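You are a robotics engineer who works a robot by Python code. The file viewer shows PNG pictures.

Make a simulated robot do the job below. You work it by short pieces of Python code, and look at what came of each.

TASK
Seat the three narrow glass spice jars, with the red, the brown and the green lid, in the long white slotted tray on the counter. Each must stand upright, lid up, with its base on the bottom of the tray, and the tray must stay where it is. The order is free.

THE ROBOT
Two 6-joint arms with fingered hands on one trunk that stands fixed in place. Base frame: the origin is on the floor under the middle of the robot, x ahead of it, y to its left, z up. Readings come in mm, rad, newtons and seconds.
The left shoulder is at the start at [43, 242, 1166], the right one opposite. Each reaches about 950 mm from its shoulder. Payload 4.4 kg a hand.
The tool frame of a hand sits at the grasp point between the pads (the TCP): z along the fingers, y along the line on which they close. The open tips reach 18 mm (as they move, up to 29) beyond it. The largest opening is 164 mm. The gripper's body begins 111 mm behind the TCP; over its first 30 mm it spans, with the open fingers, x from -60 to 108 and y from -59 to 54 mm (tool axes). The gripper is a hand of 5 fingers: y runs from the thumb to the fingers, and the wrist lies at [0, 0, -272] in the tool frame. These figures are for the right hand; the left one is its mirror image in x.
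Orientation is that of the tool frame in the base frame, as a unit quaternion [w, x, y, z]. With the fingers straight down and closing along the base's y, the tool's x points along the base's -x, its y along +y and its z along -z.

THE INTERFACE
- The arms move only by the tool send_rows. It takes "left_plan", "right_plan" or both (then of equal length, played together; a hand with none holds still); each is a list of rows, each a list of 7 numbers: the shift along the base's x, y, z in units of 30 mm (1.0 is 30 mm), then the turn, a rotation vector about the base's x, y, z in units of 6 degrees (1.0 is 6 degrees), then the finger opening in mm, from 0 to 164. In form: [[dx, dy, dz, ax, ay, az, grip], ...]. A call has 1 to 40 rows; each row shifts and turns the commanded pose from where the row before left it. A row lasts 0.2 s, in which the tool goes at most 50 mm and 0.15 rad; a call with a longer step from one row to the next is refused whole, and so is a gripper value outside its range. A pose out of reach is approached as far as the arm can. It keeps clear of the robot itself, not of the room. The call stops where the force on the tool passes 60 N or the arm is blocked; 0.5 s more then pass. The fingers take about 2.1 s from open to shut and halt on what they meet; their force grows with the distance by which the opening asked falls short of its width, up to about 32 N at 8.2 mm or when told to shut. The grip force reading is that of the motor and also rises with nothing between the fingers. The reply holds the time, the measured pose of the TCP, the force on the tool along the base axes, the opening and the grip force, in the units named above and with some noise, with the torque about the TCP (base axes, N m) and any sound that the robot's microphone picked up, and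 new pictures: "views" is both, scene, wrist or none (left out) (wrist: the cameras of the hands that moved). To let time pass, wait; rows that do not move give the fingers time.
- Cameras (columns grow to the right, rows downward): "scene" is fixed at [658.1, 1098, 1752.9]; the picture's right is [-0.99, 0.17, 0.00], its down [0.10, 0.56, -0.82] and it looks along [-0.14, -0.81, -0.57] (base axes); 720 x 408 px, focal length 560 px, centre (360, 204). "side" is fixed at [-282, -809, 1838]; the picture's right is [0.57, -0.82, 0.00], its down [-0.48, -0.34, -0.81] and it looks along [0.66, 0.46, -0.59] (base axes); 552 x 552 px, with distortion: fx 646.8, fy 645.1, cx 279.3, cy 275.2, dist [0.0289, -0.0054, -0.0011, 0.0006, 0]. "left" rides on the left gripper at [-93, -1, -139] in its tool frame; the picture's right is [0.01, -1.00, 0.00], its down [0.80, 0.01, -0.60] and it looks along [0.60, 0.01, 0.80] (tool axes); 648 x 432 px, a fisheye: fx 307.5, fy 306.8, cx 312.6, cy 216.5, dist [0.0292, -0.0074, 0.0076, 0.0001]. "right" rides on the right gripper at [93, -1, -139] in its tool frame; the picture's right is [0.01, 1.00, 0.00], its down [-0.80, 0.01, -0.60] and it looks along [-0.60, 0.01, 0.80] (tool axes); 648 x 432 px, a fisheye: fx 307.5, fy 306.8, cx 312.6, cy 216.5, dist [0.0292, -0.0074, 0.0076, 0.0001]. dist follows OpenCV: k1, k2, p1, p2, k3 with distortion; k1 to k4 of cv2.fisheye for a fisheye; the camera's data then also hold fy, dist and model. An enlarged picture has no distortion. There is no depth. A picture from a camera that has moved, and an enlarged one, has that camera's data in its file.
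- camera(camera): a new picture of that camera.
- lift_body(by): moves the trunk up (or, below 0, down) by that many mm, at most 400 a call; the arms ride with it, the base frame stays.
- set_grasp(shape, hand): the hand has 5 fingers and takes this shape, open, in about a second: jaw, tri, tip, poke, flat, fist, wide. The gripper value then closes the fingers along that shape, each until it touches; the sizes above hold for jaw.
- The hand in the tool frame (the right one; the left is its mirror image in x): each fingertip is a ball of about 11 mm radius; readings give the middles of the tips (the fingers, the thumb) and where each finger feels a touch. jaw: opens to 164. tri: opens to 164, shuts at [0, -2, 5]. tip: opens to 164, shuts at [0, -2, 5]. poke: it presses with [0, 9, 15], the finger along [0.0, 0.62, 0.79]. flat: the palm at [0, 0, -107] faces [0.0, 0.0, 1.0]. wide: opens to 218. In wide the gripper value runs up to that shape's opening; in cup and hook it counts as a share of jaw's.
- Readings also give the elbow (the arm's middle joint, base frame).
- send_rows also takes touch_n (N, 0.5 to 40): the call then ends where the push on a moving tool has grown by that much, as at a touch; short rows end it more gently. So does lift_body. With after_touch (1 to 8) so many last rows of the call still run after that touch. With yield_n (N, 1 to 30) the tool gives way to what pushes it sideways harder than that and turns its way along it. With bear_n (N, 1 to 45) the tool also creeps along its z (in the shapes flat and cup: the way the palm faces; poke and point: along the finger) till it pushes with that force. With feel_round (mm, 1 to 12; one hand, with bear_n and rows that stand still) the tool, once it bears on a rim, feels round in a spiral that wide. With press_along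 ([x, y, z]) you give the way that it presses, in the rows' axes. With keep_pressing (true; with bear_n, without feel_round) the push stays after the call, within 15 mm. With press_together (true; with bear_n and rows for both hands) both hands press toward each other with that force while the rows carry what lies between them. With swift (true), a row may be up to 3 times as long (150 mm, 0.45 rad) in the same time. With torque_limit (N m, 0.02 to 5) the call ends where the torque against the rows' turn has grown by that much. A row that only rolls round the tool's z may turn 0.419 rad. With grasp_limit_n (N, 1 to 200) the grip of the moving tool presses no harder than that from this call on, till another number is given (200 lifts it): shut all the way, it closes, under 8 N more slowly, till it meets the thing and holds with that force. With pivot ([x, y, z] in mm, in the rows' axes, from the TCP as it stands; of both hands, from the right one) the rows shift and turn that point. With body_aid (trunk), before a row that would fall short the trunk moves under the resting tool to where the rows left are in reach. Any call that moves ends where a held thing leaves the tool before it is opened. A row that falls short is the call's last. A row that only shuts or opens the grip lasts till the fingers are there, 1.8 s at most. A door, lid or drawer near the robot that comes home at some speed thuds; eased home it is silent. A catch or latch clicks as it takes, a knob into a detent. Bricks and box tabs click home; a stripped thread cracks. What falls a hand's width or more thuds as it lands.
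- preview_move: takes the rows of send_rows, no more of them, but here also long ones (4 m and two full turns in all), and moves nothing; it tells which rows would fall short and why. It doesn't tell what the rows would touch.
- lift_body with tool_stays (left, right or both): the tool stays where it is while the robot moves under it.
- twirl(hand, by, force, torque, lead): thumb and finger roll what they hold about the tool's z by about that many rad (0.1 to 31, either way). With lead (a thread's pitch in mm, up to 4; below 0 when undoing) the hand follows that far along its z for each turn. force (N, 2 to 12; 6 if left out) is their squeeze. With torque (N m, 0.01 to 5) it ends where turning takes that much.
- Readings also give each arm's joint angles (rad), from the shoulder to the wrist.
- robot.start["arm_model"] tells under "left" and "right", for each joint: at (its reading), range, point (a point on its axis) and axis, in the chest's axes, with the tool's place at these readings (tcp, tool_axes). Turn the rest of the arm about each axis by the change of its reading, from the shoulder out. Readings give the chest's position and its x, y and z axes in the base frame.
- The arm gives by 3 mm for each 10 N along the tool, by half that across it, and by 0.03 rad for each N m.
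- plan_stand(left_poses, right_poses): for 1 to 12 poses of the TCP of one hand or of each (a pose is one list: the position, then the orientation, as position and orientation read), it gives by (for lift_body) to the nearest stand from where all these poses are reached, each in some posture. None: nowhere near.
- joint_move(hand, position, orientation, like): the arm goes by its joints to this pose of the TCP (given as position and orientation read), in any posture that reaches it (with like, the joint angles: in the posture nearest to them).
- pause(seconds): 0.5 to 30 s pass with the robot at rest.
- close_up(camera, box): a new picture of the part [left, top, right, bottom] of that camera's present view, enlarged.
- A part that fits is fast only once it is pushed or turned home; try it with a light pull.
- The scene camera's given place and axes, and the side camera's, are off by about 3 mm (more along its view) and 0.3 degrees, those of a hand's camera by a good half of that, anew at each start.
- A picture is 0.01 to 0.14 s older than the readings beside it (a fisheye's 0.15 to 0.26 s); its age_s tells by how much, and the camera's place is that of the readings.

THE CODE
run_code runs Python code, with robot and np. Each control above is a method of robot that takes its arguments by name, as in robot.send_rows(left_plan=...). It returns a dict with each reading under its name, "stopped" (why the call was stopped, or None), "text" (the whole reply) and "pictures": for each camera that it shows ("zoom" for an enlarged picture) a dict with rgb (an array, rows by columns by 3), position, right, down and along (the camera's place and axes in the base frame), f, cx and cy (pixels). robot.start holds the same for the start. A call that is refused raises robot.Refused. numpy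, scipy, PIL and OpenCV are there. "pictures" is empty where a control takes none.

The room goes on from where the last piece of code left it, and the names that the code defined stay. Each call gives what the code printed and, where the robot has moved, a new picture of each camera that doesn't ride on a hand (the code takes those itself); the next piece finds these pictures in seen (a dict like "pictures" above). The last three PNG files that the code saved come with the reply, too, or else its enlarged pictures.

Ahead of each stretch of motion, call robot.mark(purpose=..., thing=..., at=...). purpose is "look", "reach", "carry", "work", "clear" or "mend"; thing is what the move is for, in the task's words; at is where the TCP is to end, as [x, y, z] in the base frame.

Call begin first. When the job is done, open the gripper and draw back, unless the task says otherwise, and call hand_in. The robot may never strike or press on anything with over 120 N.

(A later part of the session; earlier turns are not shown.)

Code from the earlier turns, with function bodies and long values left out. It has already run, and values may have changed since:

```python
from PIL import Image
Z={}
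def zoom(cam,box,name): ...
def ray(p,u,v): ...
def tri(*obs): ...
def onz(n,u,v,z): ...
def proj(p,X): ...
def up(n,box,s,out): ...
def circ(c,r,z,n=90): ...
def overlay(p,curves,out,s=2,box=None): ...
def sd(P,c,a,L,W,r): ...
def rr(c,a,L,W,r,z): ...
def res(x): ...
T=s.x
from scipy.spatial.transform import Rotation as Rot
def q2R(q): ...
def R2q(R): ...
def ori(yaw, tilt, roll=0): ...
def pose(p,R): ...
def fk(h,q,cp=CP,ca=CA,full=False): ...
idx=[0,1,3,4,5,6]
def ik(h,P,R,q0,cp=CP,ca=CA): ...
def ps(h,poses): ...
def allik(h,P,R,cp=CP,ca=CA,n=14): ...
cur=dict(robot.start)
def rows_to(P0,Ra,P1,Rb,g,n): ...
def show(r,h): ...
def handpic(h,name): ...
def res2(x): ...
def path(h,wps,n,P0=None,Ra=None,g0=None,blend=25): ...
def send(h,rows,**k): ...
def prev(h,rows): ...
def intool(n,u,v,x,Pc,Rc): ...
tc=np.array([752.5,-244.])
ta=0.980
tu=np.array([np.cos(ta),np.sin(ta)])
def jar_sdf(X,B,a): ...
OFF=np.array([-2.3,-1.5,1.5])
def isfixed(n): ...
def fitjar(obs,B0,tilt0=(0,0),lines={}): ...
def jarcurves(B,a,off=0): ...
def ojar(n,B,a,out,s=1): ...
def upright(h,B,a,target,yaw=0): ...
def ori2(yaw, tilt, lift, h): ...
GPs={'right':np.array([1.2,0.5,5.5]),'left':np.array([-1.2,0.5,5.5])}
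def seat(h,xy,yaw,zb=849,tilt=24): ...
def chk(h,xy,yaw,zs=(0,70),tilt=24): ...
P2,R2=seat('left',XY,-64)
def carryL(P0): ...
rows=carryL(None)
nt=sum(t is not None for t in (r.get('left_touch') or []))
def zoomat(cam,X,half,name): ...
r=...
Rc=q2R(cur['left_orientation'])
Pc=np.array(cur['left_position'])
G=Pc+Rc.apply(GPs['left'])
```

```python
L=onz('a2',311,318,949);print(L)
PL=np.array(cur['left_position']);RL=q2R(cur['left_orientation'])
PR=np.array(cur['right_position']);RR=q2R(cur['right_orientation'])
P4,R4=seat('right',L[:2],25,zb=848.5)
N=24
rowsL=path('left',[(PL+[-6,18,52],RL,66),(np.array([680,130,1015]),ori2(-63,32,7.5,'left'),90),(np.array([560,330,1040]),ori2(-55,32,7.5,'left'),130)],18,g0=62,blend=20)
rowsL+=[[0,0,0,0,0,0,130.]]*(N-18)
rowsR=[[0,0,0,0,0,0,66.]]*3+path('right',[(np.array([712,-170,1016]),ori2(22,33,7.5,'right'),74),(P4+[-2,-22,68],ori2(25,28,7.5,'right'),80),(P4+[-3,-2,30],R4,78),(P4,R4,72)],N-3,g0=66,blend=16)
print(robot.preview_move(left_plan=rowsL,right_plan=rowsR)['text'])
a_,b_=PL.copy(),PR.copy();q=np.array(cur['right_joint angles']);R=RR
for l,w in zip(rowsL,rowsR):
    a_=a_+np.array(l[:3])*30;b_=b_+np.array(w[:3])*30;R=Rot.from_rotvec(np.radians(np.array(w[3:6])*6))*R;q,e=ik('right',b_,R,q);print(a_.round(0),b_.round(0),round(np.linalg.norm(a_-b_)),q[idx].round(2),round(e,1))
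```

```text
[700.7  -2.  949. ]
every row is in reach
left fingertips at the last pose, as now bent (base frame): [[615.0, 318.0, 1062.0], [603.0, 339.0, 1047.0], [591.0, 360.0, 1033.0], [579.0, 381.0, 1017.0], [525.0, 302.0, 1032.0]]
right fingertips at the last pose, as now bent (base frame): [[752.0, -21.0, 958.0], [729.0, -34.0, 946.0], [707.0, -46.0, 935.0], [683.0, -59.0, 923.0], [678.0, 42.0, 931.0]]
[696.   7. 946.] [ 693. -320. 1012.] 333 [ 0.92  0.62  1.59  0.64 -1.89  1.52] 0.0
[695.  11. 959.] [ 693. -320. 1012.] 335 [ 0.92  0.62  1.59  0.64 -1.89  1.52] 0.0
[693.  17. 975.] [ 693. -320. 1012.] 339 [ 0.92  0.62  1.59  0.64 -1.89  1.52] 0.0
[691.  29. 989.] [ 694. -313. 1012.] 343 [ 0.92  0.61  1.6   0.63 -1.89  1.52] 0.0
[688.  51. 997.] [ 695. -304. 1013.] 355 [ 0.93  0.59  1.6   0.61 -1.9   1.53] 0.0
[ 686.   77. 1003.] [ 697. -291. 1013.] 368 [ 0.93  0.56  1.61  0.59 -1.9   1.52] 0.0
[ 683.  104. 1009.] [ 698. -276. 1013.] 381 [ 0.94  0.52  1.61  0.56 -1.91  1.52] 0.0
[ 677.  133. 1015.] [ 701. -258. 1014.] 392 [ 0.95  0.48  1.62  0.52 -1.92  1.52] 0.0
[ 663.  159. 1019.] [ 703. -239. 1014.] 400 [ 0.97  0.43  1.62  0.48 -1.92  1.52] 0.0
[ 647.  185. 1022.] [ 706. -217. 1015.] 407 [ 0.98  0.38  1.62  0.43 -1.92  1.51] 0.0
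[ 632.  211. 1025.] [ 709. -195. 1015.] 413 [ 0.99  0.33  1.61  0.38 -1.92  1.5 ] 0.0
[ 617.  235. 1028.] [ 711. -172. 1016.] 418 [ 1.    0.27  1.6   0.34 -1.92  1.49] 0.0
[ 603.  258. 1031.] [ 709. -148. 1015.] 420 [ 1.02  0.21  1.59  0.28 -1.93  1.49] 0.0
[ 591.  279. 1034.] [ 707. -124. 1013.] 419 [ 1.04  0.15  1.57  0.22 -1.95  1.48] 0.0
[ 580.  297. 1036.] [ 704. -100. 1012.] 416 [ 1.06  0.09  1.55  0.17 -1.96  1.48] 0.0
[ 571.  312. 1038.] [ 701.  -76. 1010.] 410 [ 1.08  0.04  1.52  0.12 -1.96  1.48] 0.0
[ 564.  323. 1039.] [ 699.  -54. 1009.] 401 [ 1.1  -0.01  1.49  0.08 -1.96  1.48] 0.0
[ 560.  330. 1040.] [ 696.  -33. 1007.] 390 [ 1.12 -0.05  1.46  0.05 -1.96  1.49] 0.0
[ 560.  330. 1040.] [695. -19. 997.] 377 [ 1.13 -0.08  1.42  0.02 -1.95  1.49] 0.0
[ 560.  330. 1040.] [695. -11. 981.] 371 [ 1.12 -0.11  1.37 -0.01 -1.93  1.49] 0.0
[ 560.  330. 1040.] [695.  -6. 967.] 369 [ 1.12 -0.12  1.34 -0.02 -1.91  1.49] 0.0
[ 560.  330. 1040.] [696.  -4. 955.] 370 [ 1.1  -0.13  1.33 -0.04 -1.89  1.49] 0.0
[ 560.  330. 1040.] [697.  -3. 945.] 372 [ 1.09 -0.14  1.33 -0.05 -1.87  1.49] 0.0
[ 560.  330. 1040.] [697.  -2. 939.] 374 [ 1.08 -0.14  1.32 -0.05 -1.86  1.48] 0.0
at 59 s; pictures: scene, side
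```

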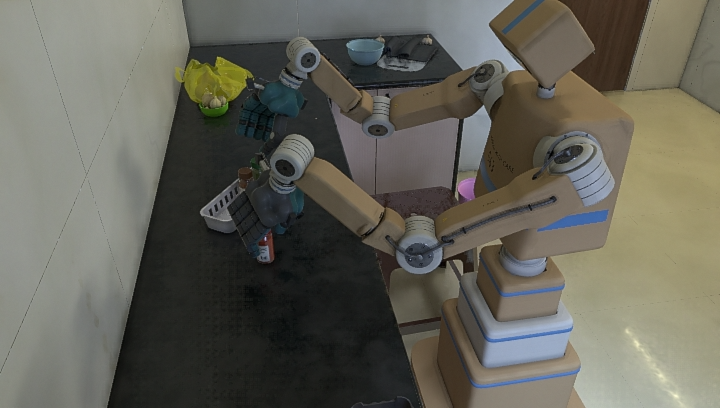

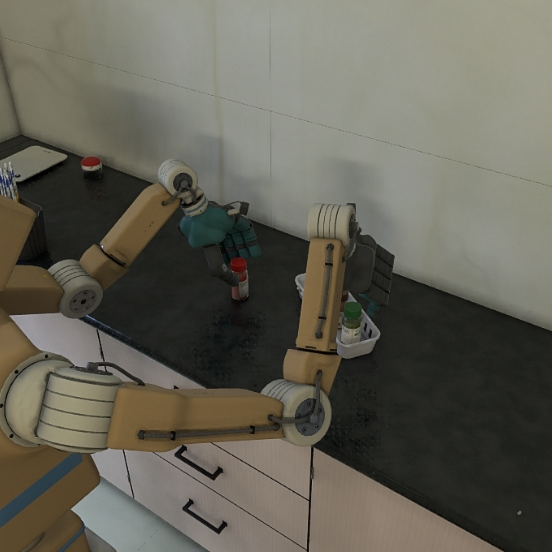

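```python
rowsL=path('left',[(PL+[-6,18,52],RL,66),(np.array([680,130,1015]),ori2(-63,32,7.5,'left'),90),(np.array([575,300,1035]),ori2(-57,32,7.5,'left'),130)],18,g0=62,blend=20)
rowsL+=[[0,0,0,0,0,0,130.]]*(N-18)
t=robot.preview_move(left_plan=rowsL,right_plan=rowsR)['text'];print(t)
if t.startswith('every'):
    robot.mark(purpose='reach',thing='spice jar with the red lid',at=P4.round().tolist())
    r=robot.send_rows(left_plan=rowsL,right_plan=rowsR,views='none');show(r,'right');print(r['left_position'],r['left_contact_force'])
    p=zoom('right',[261,145,361,245],'g2z')
    Rc=q2R(cur['right_orientation']);Pc=np.array(cur['right_position']);G=Pc+Rc.apply(GPs['right']);print(G,P4)
    overlay(p,[circ(G,19.3,949),circ(G,21.3,849),circ(G,1,949)],'o1.png',s=1)
    handpic('right','g2')
```

```text
every row is in reach
left fingertips at the last pose, as now bent (base frame): [[630.0, 286.0, 1057.0], [618.0, 307.0, 1042.0], [607.0, 328.0, 1027.0], [595.0, 350.0, 1012.0], [540.0, 273.0, 1027.0]]
right fingertips at the last pose, as now bent (base frame): [[752.0, -21.0, 958.0], [729.0, -34.0, 946.0], [707.0, -46.0, 935.0], [683.0, -59.0, 923.0], [678.0, 42.0, 931.0]]
stopped: None t 64.5
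   position [695.5, -1.2, 940.4]
   orientation [0.017, 0.949, 0.227, 0.218]
   contact_force [0.6, -0.3, -0.7]
   moment [0.0, 0.04, 0.03]
   grip_width 72.5
   gripper_force 0.0
   fingertips [[43.0, 46.5, 5.9], [13.8, 47.3, 5.5], [-14.0, 46.8, 5.7], [-42.0, 47.2, 5.9], [0.1, -51.3, 2.6]]
   joint angles [1.065, -0.148, 0.0, 1.374, -0.061, -1.885, 1.473]
   elbow [337.8, -129.4, 991.2]
  + left joints allow a turn about the tool's z of [0.873, -4.887]
  + right joints allow a turn about the tool's z of [1.396, -4.363]
   chest [20.5, 3.9, 1163.2]
[574.2, 298.8, 1035.5] [0.3, 0.6, -0.4]
g2z {'position': array([ 712.5,   31. , 1102.9]), 'right': array([ 0.432, -0.892,  0.136]), 'down': array([-0.891, -0.398,  0.219]), 'along': array([-0.141, -0.215, -0.966]), 'f': 1944.3, 'cx': 334.2, 'cy': 465.0, 'age_s': 0.184, 'rgb': (648, 648, 3)}
[698.992  -0.755 935.979] [697.219  -2.423 939.132]
at 65 s; pictures: scene, side, g2z.png, o1.png, g2.png
```

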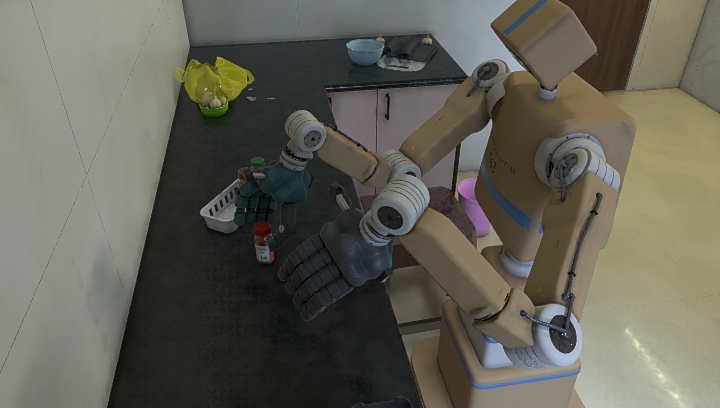

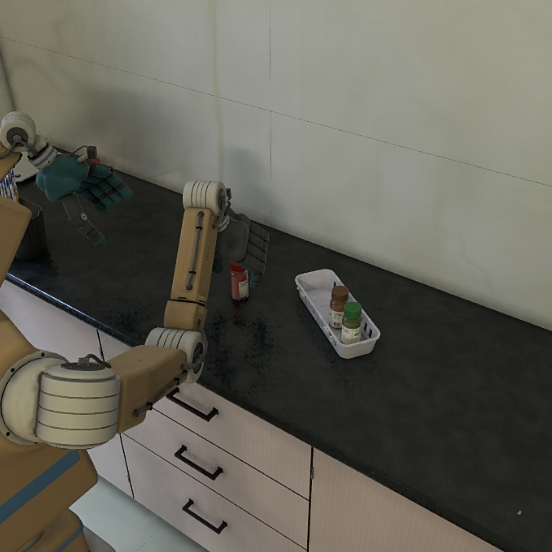

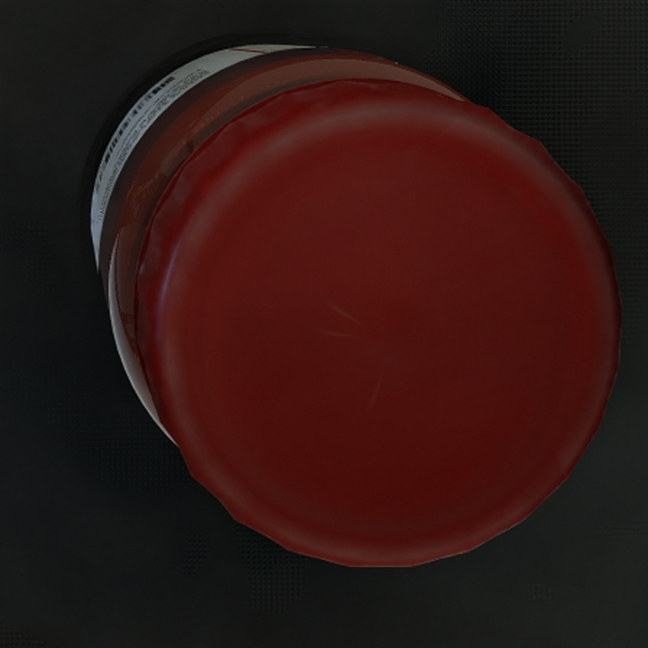

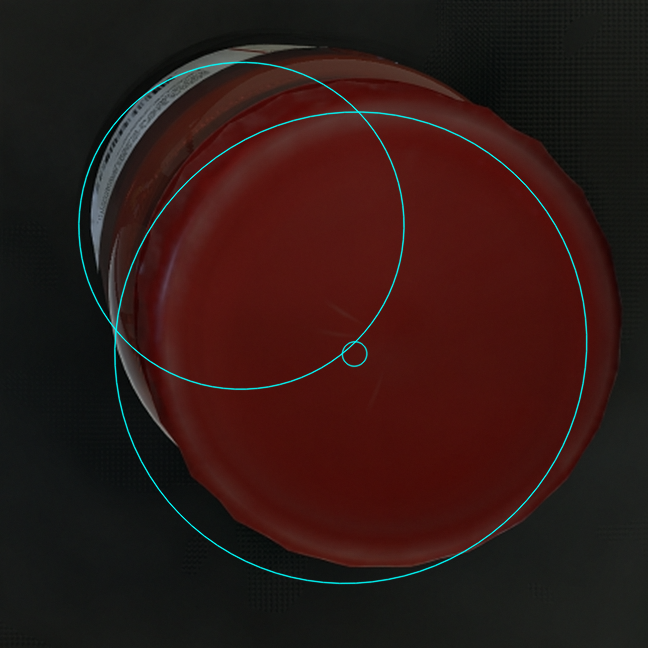

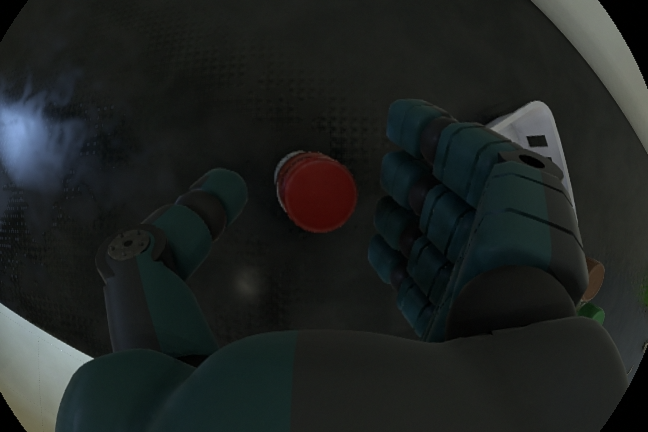

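```python
L=onz('g2z',385,331,949);print(L)
d=np.r_[(L[:2]-G[:2])*0.8,-0.8]
r=send('right',[[*map(float,d/30),0,0,0,58.],[0,0,0,0,0,0,20.]],grasp_limit_n=14)
Pc=np.array(cur['right_position'])
P3,R3=seat('right',tc+74*tu,-20,zb=852)
rows=path('right',[(Pc+[8,-4,45],ori2(22,24,7.5,'right'),20),(Pc+[38,-40,74],ori2(12,24,7.5,'right'),20),(P3+[-12,28,71],ori2(-16,24,7.5,'right'),20),(P3+[0,0,58],R3,20)],16,blend=22)
prev('right',rows)
P=Pc.copy();R=q2R(cur['right_orientation']);q=np.array(cur['right_joint angles'])
for w in rows:
    P=P+np.array(w[:3])*30;R=Rot.from_rotvec(np.radians(np.array(w[3:6])*6))*R;q,e=ik('right',P,R,q);print(P.round(0),q[idx].round(2),round(e,1),'rim dist',round(float(sd(P[None,:2],tc,ta,283,104,25)[0])))
handpic('right','g3')
```

```text
[701.7  -2.3 949. ]
stopped: None t 66.2
   position [699.3, -3.1, 938.7]
   orientation [0.018, 0.949, 0.227, 0.218]
   contact_force [0.3, -0.6, 0.9]
   moment [-0.05, 0.01, -0.01]
   grip_width 30.3
   gripper_force 14.6
   fingertips [[42.0, 25.0, 6.4], [14.7, 24.4, 5.6], [-13.7, 24.2, 5.5], [-42.7, 25.4, 5.8], [-0.2, -30.1, 3.3]]
   joint angles [1.068, -0.141, 0.0, 1.361, -0.056, -1.876, 1.473]
   elbow [341.1, -130.9, 992.4]
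  + right_touch [None, [11.4, 17.1, 4.6], [-9.2, 16.9, 5.1], None, [0.9, -19.1, 3.2]]
  + right joints allow a turn about the tool's z of [1.396, -4.363]
   chest [20.6, 3.8, 1163.2]
every row is in reach
right fingertips at the last pose, as now bent (base frame): [[822.0, -215.0, 1016.0], [796.0, -207.0, 1005.0], [772.0, -200.0, 993.0], [746.0, -192.0, 982.0], [802.0, -152.0, 995.0]]
[700.  -4. 945.] [ 1.09 -0.13  1.31 -0.05 -1.86  1.49] 0.0 rim dist 135
[702.  -5. 956.] [ 1.12 -0.12  1.3  -0.04 -1.87  1.51] 0.0 rim dist 133
[705.  -7. 970.] [ 1.15 -0.11  1.28 -0.02 -1.89  1.53] 0.0 rim dist 129
[711. -12. 984.] [ 1.19 -0.09  1.25 -0.01 -1.9   1.56] 0.0 rim dist 121
[721. -23. 997.] [ 1.23 -0.06  1.21 -0.   -1.9   1.62] 0.0 rim dist 107
[ 732.  -38. 1007.] [ 1.27 -0.03  1.15  0.   -1.89  1.67] 0.0 rim dist 88
[ 741.  -55. 1012.] [ 1.3  -0.    1.11 -0.   -1.89  1.73] 0.0 rim dist 69
[ 748.  -72. 1013.] [ 1.31  0.02  1.07 -0.01 -1.88  1.79] 0.0 rim dist 51
[ 755.  -90. 1013.] [ 1.33  0.04  1.03 -0.02 -1.87  1.84] 0.0 rim dist 33
[ 762. -108. 1013.] [ 1.34  0.06  0.98 -0.03 -1.86  1.9 ] 0.0 rim dist 16
[ 768. -124. 1013.] [ 1.36  0.08  0.93 -0.04 -1.85  1.95] 0.0 rim dist 2
[ 774. -140. 1013.] [ 1.38  0.1   0.87 -0.05 -1.83  2.  ] 0.0 rim dist -12
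[ 780. -153. 1011.] [ 1.4   0.12  0.82 -0.06 -1.81  2.04] 0.0 rim dist -24
[ 785. -165. 1008.] [ 1.41  0.13  0.78 -0.05 -1.78  2.06] 0.0 rim dist -35
[ 789. -175. 1003.] [ 1.42  0.15  0.74 -0.05 -1.76  2.07] 0.0 rim dist -43
[ 791. -180. 1001.] [ 1.42  0.15  0.72 -0.05 -1.75  2.08] 0.0 rim dist -49
at 66 s; pictures: scene, side, g3.png
```

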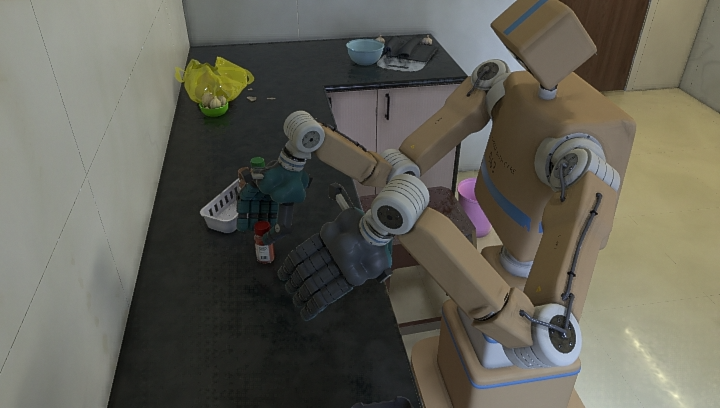

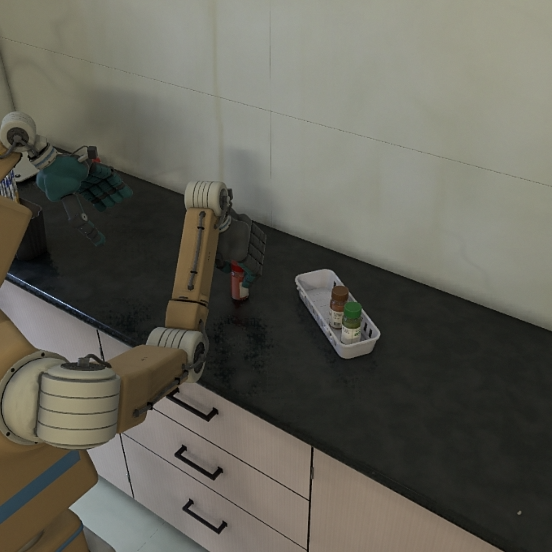

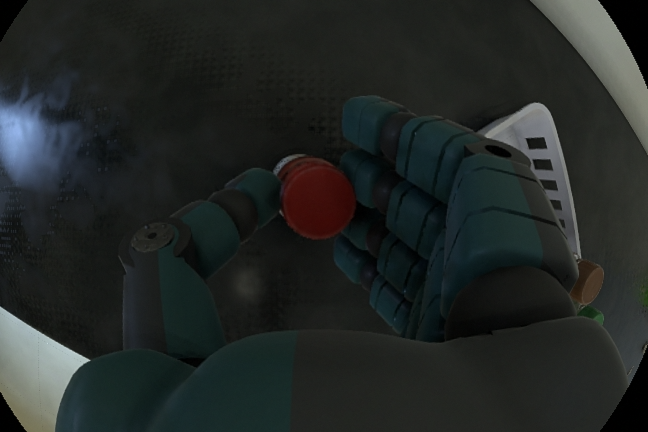

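```python
robot.mark(purpose='carry',thing='spice jar with the red lid',at=P3.round().tolist())
r=send('right',rows)
Rc=q2R(cur['right_orientation']);Pc=np.array(cur['right_position']);G=Pc+Rc.apply(GPs['right']);print(G,tc+74*tu)
zoomat('scene',G-[0,0,45],40,'a1');zoomat('right',G,55,'a2');zoomat('side',G-[0,0,55],40,'a3')
ojar('a1',G-[0,0,86.2],np.array([0,0,1.]),'oa1.png');ojar('a3',G-[0,0,86.2],np.array([0,0,1.]),'oa3.png')
p=handpic('right','g4');overlay(p,[rr(tc,ta,283,104,25,900),circ(tc+74*tu,21.3,852),circ(tc-20*tu,19.3,953)]+jarcurves(G-[0,0,86.2],np.array([0,0,1.])),'o.png')
```

```text
stopped: None t 70.5
   position [788.6, -178.8, 1000.7]
   orientation [0.101, 0.963, -0.158, 0.194]
   contact_force [-0.7, 0.0, -2.1]
   moment [0.01, 0.0, -0.03]
   grip_width 29.7
   gripper_force 13.7
   fingertips [[43.4, 23.8, 5.4], [14.2, 23.7, 6.2], [-14.2, 23.5, 5.3], [-42.3, 23.6, 6.4], [-0.2, -30.1, 3.3]]
   joint angles [1.389, 0.154, 0.0, 0.817, -0.063, -1.808, 2.077]
   elbow [401.3, -195.7, 1113.7]
  + right_touch [None, [10.7, 17.3, 4.1], [-9.5, 17.9, 6.0], None, [1.0, -18.9, 2.5]]
  + right joints allow a turn about the tool's z of [0.873, -5.061]
   chest [20.8, 3.5, 1163.0]
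[ 791.357 -180.99   996.279] [ 793.72  -182.543]
at 71 s; pictures: scene, side, oa3.png, g4.png, o.png
```

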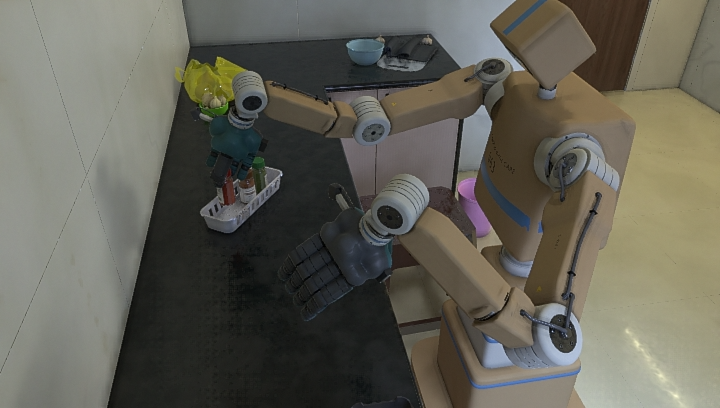

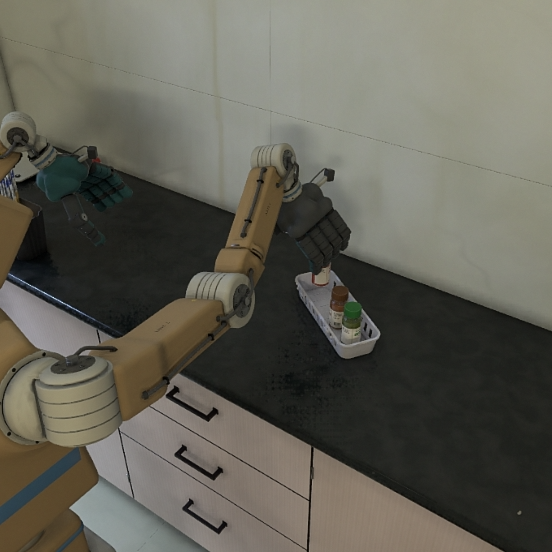

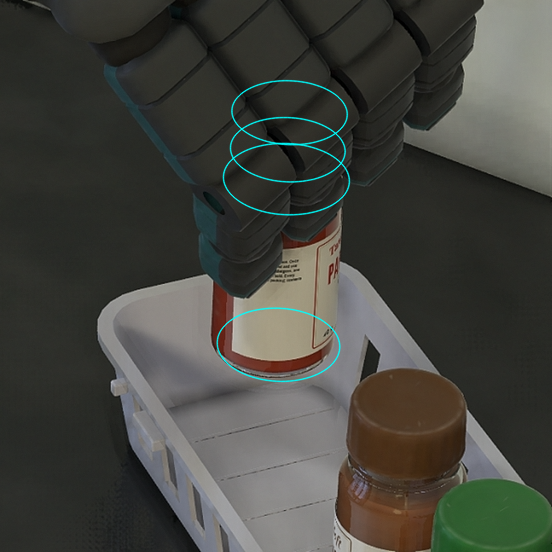

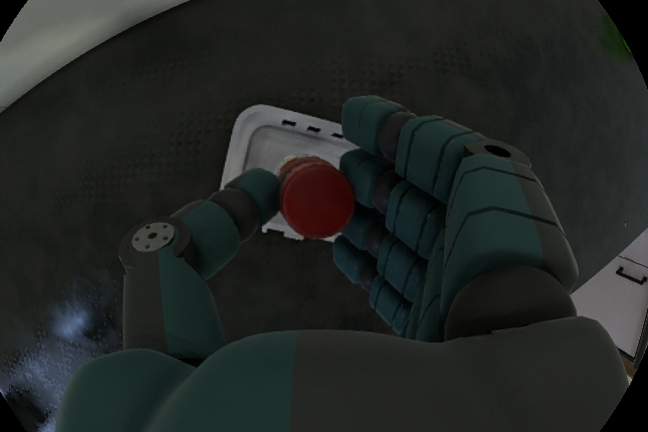

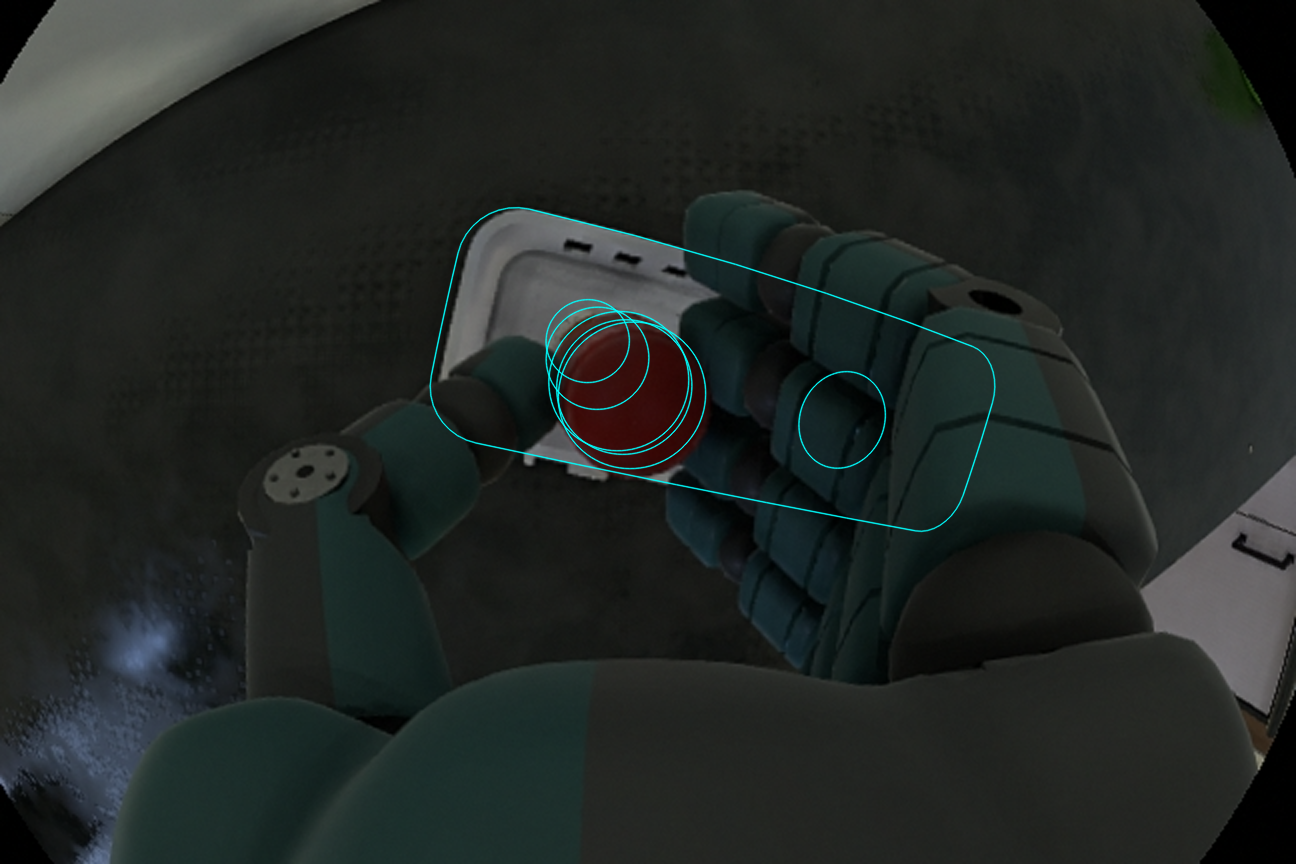

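```python
P3,R3=seat('right',tc+76*tu,-20,zb=852)
rows=path('right',[(P3+[0,0,35],R3,20),(P3+[0,0,8],R3,20)],7,blend=12)
r=send('right',rows)
if not r['stopped']:
    r=send('right',[[0,0,-2/30,0,0,0,20]]*8,touch_n=2.5)
zoom('scene',[185,140,295,240],'a1');zoom('side',[285,250,385,360],'a3');handpic('right','g5')
```

```text
stopped: None t 72.2
   position [794.4, -178.4, 949.8]
   orientation [0.097, 0.964, -0.158, 0.193]
   contact_force [-0.6, -0.3, -1.9]
   moment [0.01, 0.0, -0.03]
   grip_width 29.7
   gripper_force 14.2
   fingertips [[43.4, 23.8, 5.4], [14.2, 23.7, 6.2], [-14.2, 23.5, 5.3], [-42.3, 23.6, 6.4], [-0.2, -30.1, 3.3]]
   joint angles [1.321, 0.131, 0.0, 0.806, -0.075, -1.73, 2.094]
   elbow [395.2, -199.9, 1089.4]
  + right_touch [None, [10.7, 17.7, 3.7], [-9.7, 17.4, 6.1], None, [0.8, -18.5, 3.3]]
  + right joints allow a turn about the tool's z of [0.873, -5.061]
   chest [20.9, 3.4, 1163.0]
stopped: stopped in row 7 (right hand): the force on the tool changed by as much as was asked; the commanded pose now lies on the row's line, as far along as the tool got t 74.2
   position [791.8, -179.7, 940.6]
   orientation [0.098, 0.964, -0.158, 0.193]
   contact_force [0.8, -0.5, 0.9]
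   moment [-0.04, 0.01, 0.04]
   grip_width 29.7
   gripper_force 13.4
   fingertips [[43.4, 23.8, 5.4], [14.2, 23.7, 6.2], [-14.2, 23.5, 5.3], [-42.3, 23.6, 6.4], [-0.2, -30.1, 3.3]]
   joint angles [1.309, 0.126, 0.0, 0.805, -0.08, -1.716, 2.096]
   elbow [393.6, -196.4, 1086.4]
  + right_touch [None, [10.9, 17.6, 3.2], [-10.7, 16.4, 7.8], None, [0.8, -19.4, 3.0]]
  + right joints allow a turn about the tool's z of [0.873, -5.061]
  + stopped in row 7 (right hand) the force on the tool changed by as much as was asked; the commanded pose now lies on the row's line, as far along as the tool got
   chest [20.6, 3.5, 1163.0]
a1 {'position': array([ 658.1, 1098. , 1752.9]), 'right': array([-0.985,  0.17 ,  0.   ]), 'down': array([ 0.096,  0.559, -0.824]), 'along': array([-0.14 , -0.812, -0.567]), 'f': 2286.8, 'cx': 849.6, 'cy': 261.1, 'age_s': 0.017, 'rgb': (408, 720, 3)}
a3 {'position': array([-282., -809., 1838.]), 'right': array([ 0.573, -0.82 ,  0.   ]), 'down': array([-0.483, -0.338, -0.808]), 'along': array([ 0.662,  0.463, -0.59 ]), 'f': 3239.2, 'cx': -2.7, 'cy': 126.3, 'age_s': 0.021, 'rgb': (552, 552, 3)}
at 74 s; pictures: scene, side, a1.png, a3.png, g5.png
```

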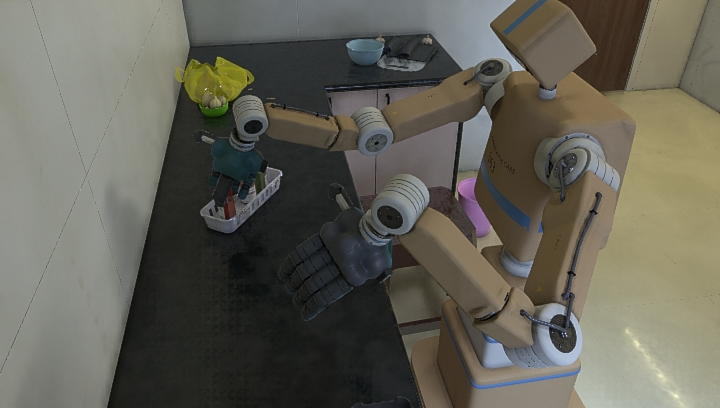

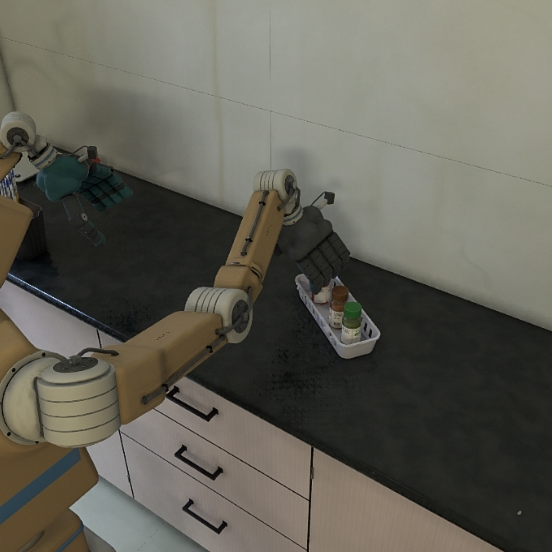

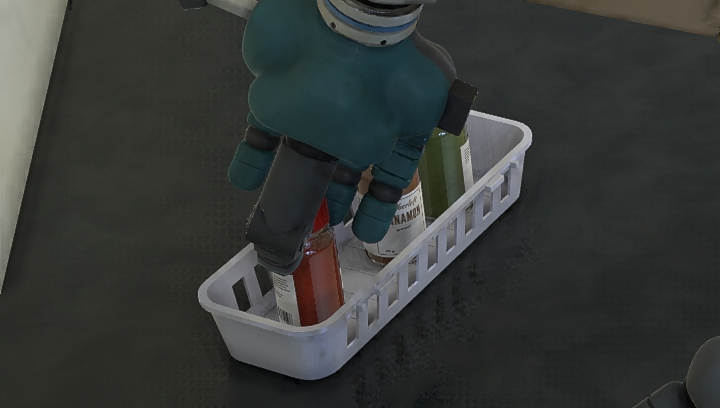

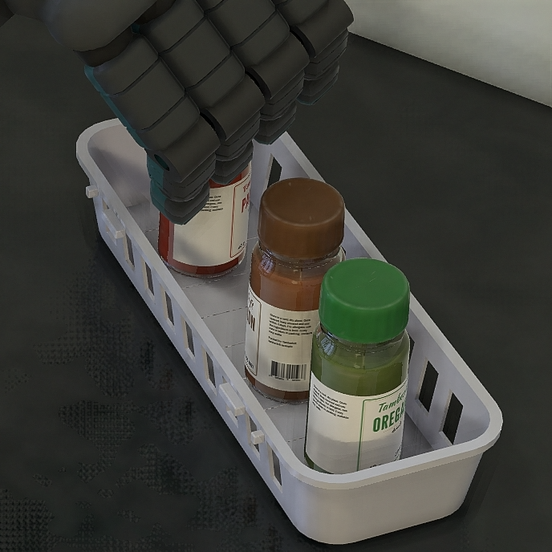

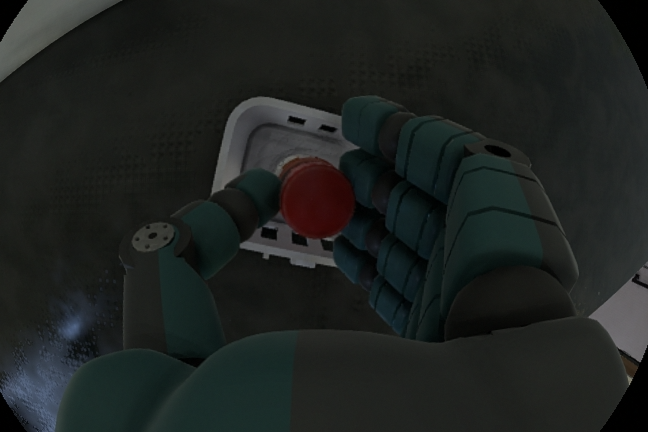

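```python
Pc=np.array(cur['right_position']);Rc=q2R(cur['right_orientation'])
end=np.array([650,-215,1075.])
mk=lambda Pc:path('right',[(Pc+[-4,2,58],Rc,54),(Pc+[-50,-5,100],ori2(-14,38,5,'right'),85),(end,ori2(-5,58,0,'right'),130)],15,g0=54,blend=16)
t=robot.preview_move(right_plan=mk(Pc))['text'];print(t)
if t.startswith('every'):
    robot.mark(purpose='clear',thing='spice jar with the red lid',at=end.tolist())
    r=send('right',[[0,0,0,0,0,0,54.]])
    r=send('right',mk(np.array(cur['right_position'])))
    p=zoom('scene',[192,145,292,240],'f1');p=zoom('side',[285,255,395,365],'f2')
    for n in ['f1','f2']:
        cs=[rr(T[:2],*T[2:])]
        for s_ in (-84,-20,76): cs+=jarcurves(np.array([*(tc+s_*tu),851.5]),np.array([0,0,1.]),OFF)[::3]
        overlay(Z[n],cs,'o'+n+'.png')
    handpic('right','f3')
```

```text
every row is in reach
right fingertips at the last pose, as now bent (base frame): [[678.0, -241.0, 1109.0], [663.0, -239.0, 1085.0], [648.0, -238.0, 1061.0], [632.0, -237.0, 1037.0], [657.0, -185.0, 1074.0]]
stopped: None t 75.5
   position [791.9, -180.1, 940.6]
   orientation [0.097, 0.963, -0.159, 0.193]
   contact_force [-0.4, 1.2, -0.1]
   moment [0.02, 0.02, 0.02]
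   grip_width 52.8
   gripper_force 0.0
   fingertips [[42.9, 37.9, 7.0], [14.1, 38.5, 7.5], [-13.8, 37.8, 6.6], [-42.7, 38.0, 6.7], [0.6, -41.3, 4.0]]
   joint angles [1.307, 0.127, 0.0, 0.805, -0.08, -1.716, 2.096]
   elbow [394.5, -198.4, 1086.5]
  + left_mean force [0.22, -0.02, -0.05]
  + right_mean force [-0.04, 0.21, 0.33]
  + right joints allow a turn about the tool's z of [0.873, -5.061]
   chest [20.6, 3.5, 1163.0]
stopped: None t 79.5
   position [652.0, -215.1, 1077.2]
   orientation [0.023, 0.874, -0.037, 0.483]
   contact_force [0.2, -0.1, -1.1]
   moment [-0.02, 0.02, -0.02]
   grip_width 132.3
   gripper_force 0.1
   fingertips [[42.9, 76.5, 6.9], [13.7, 76.3, 6.4], [-14.1, 75.8, 7.7], [-42.7, 75.2, 7.1], [-0.4, -80.2, 3.9]]
   joint angles [0.777, 0.199, 0.0, 2.166, -0.026, -1.88, 1.84]
   elbow [304.6, -275.9, 926.8]
  + right joints allow a turn about the tool's z of [1.047, -4.712]
   chest [18.8, 0.9, 1162.4]
f1 {'position': array([ 658.1, 1098. , 1752.9]), 'right': array([-0.985,  0.17 ,  0.   ]), 'down': array([ 0.096,  0.559, -0.824]), 'along': array([-0.14 , -0.812, -0.567]), 'f': 2407.1, 'cx': 866.8, 'cy': 253.4, 'age_s': 0.048, 'rgb': (408, 720, 3)}
f2 {'position': array([-282., -809., 1838.]), 'right': array([ 0.573, -0.82 ,  0.   ]), 'down': array([-0.483, -0.338, -0.808]), 'along': array([ 0.662,  0.463, -0.59 ]), 'f': 3239.2, 'cx': -27.8, 'cy': 101.2, 'age_s': 0.019, 'rgb': (552, 552, 3)}
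at 80 s; pictures: scene, side, of1.png, of2.png, f3.png
```

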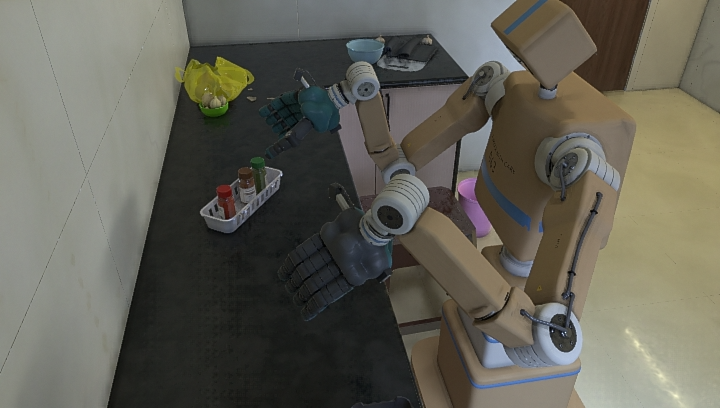

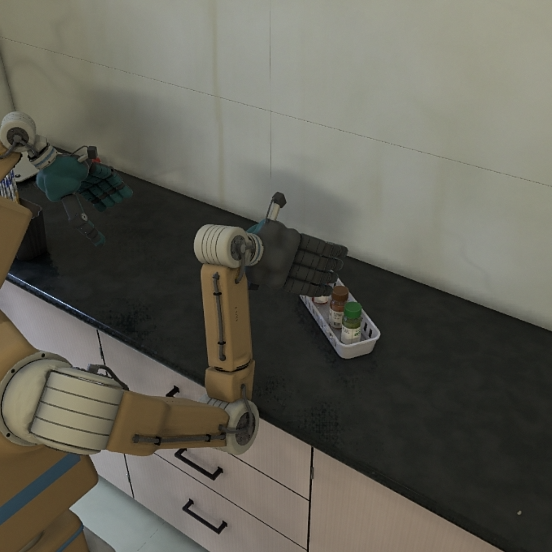

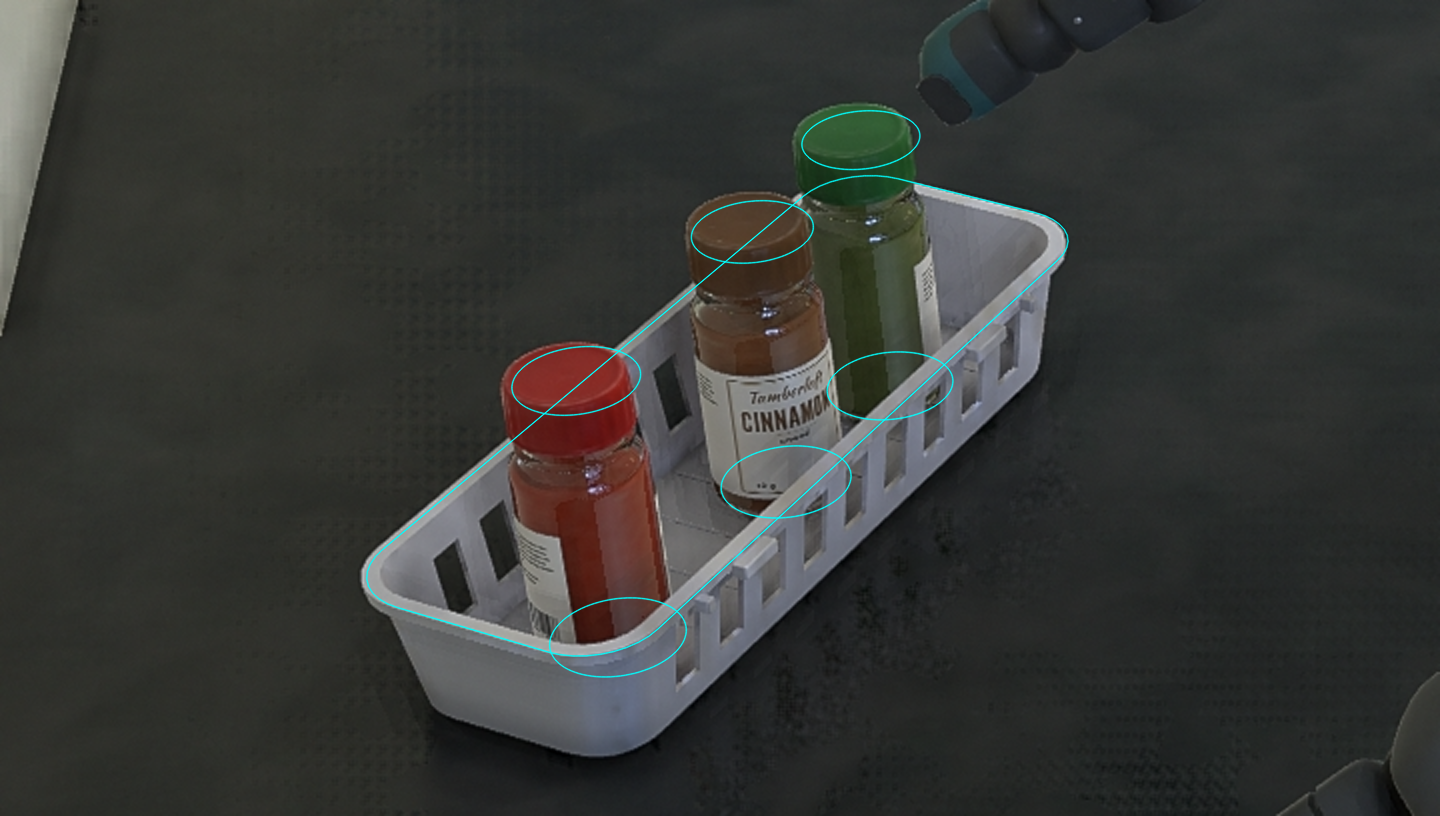

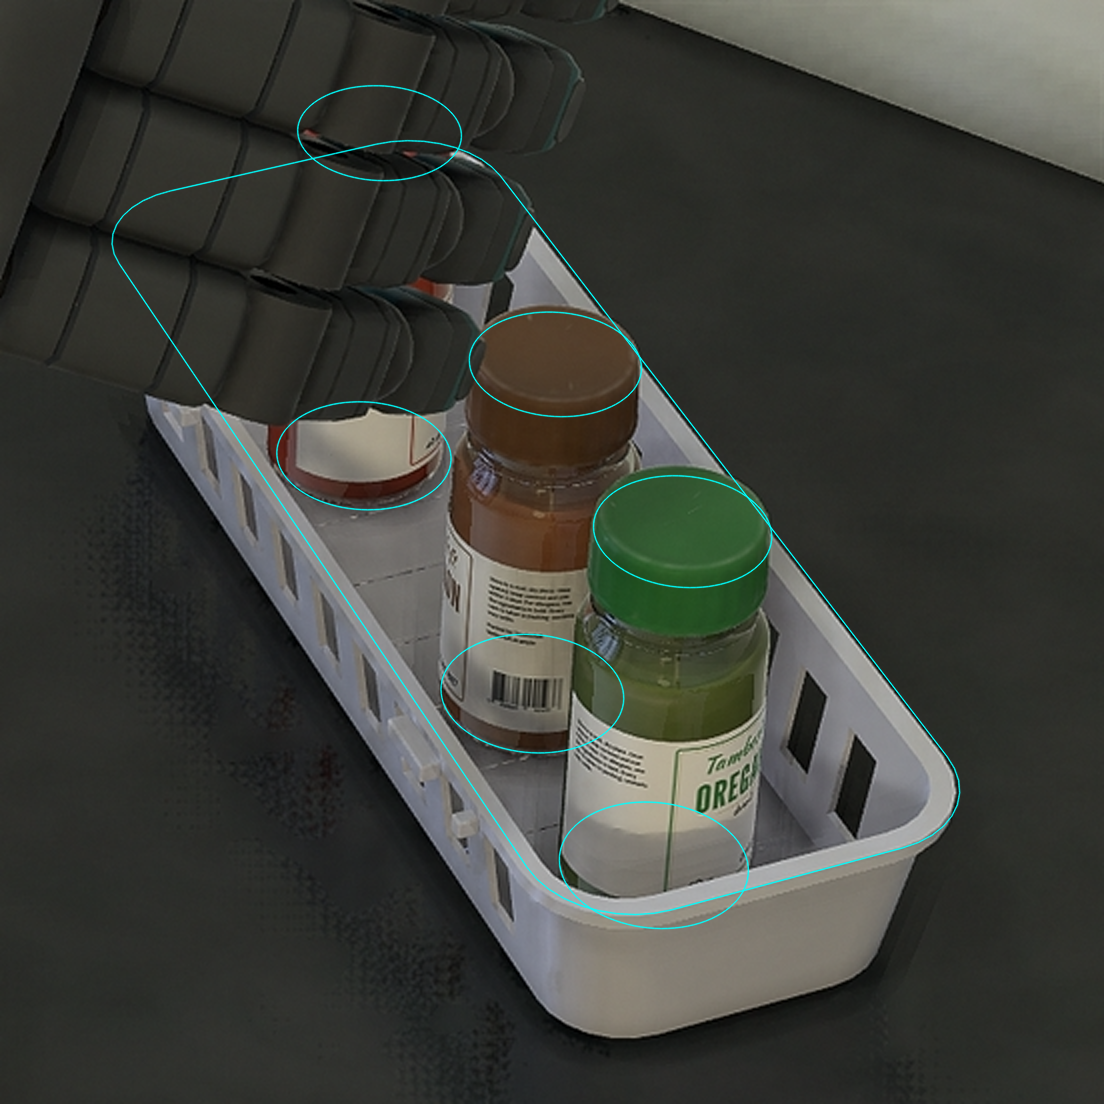

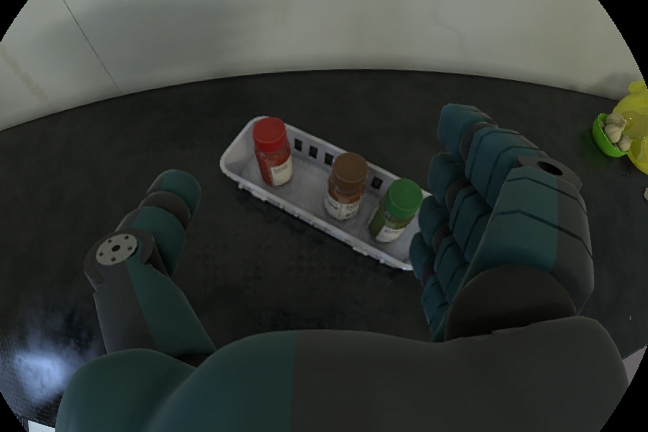

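Request:
hand_in()

```text
Handed in.
```

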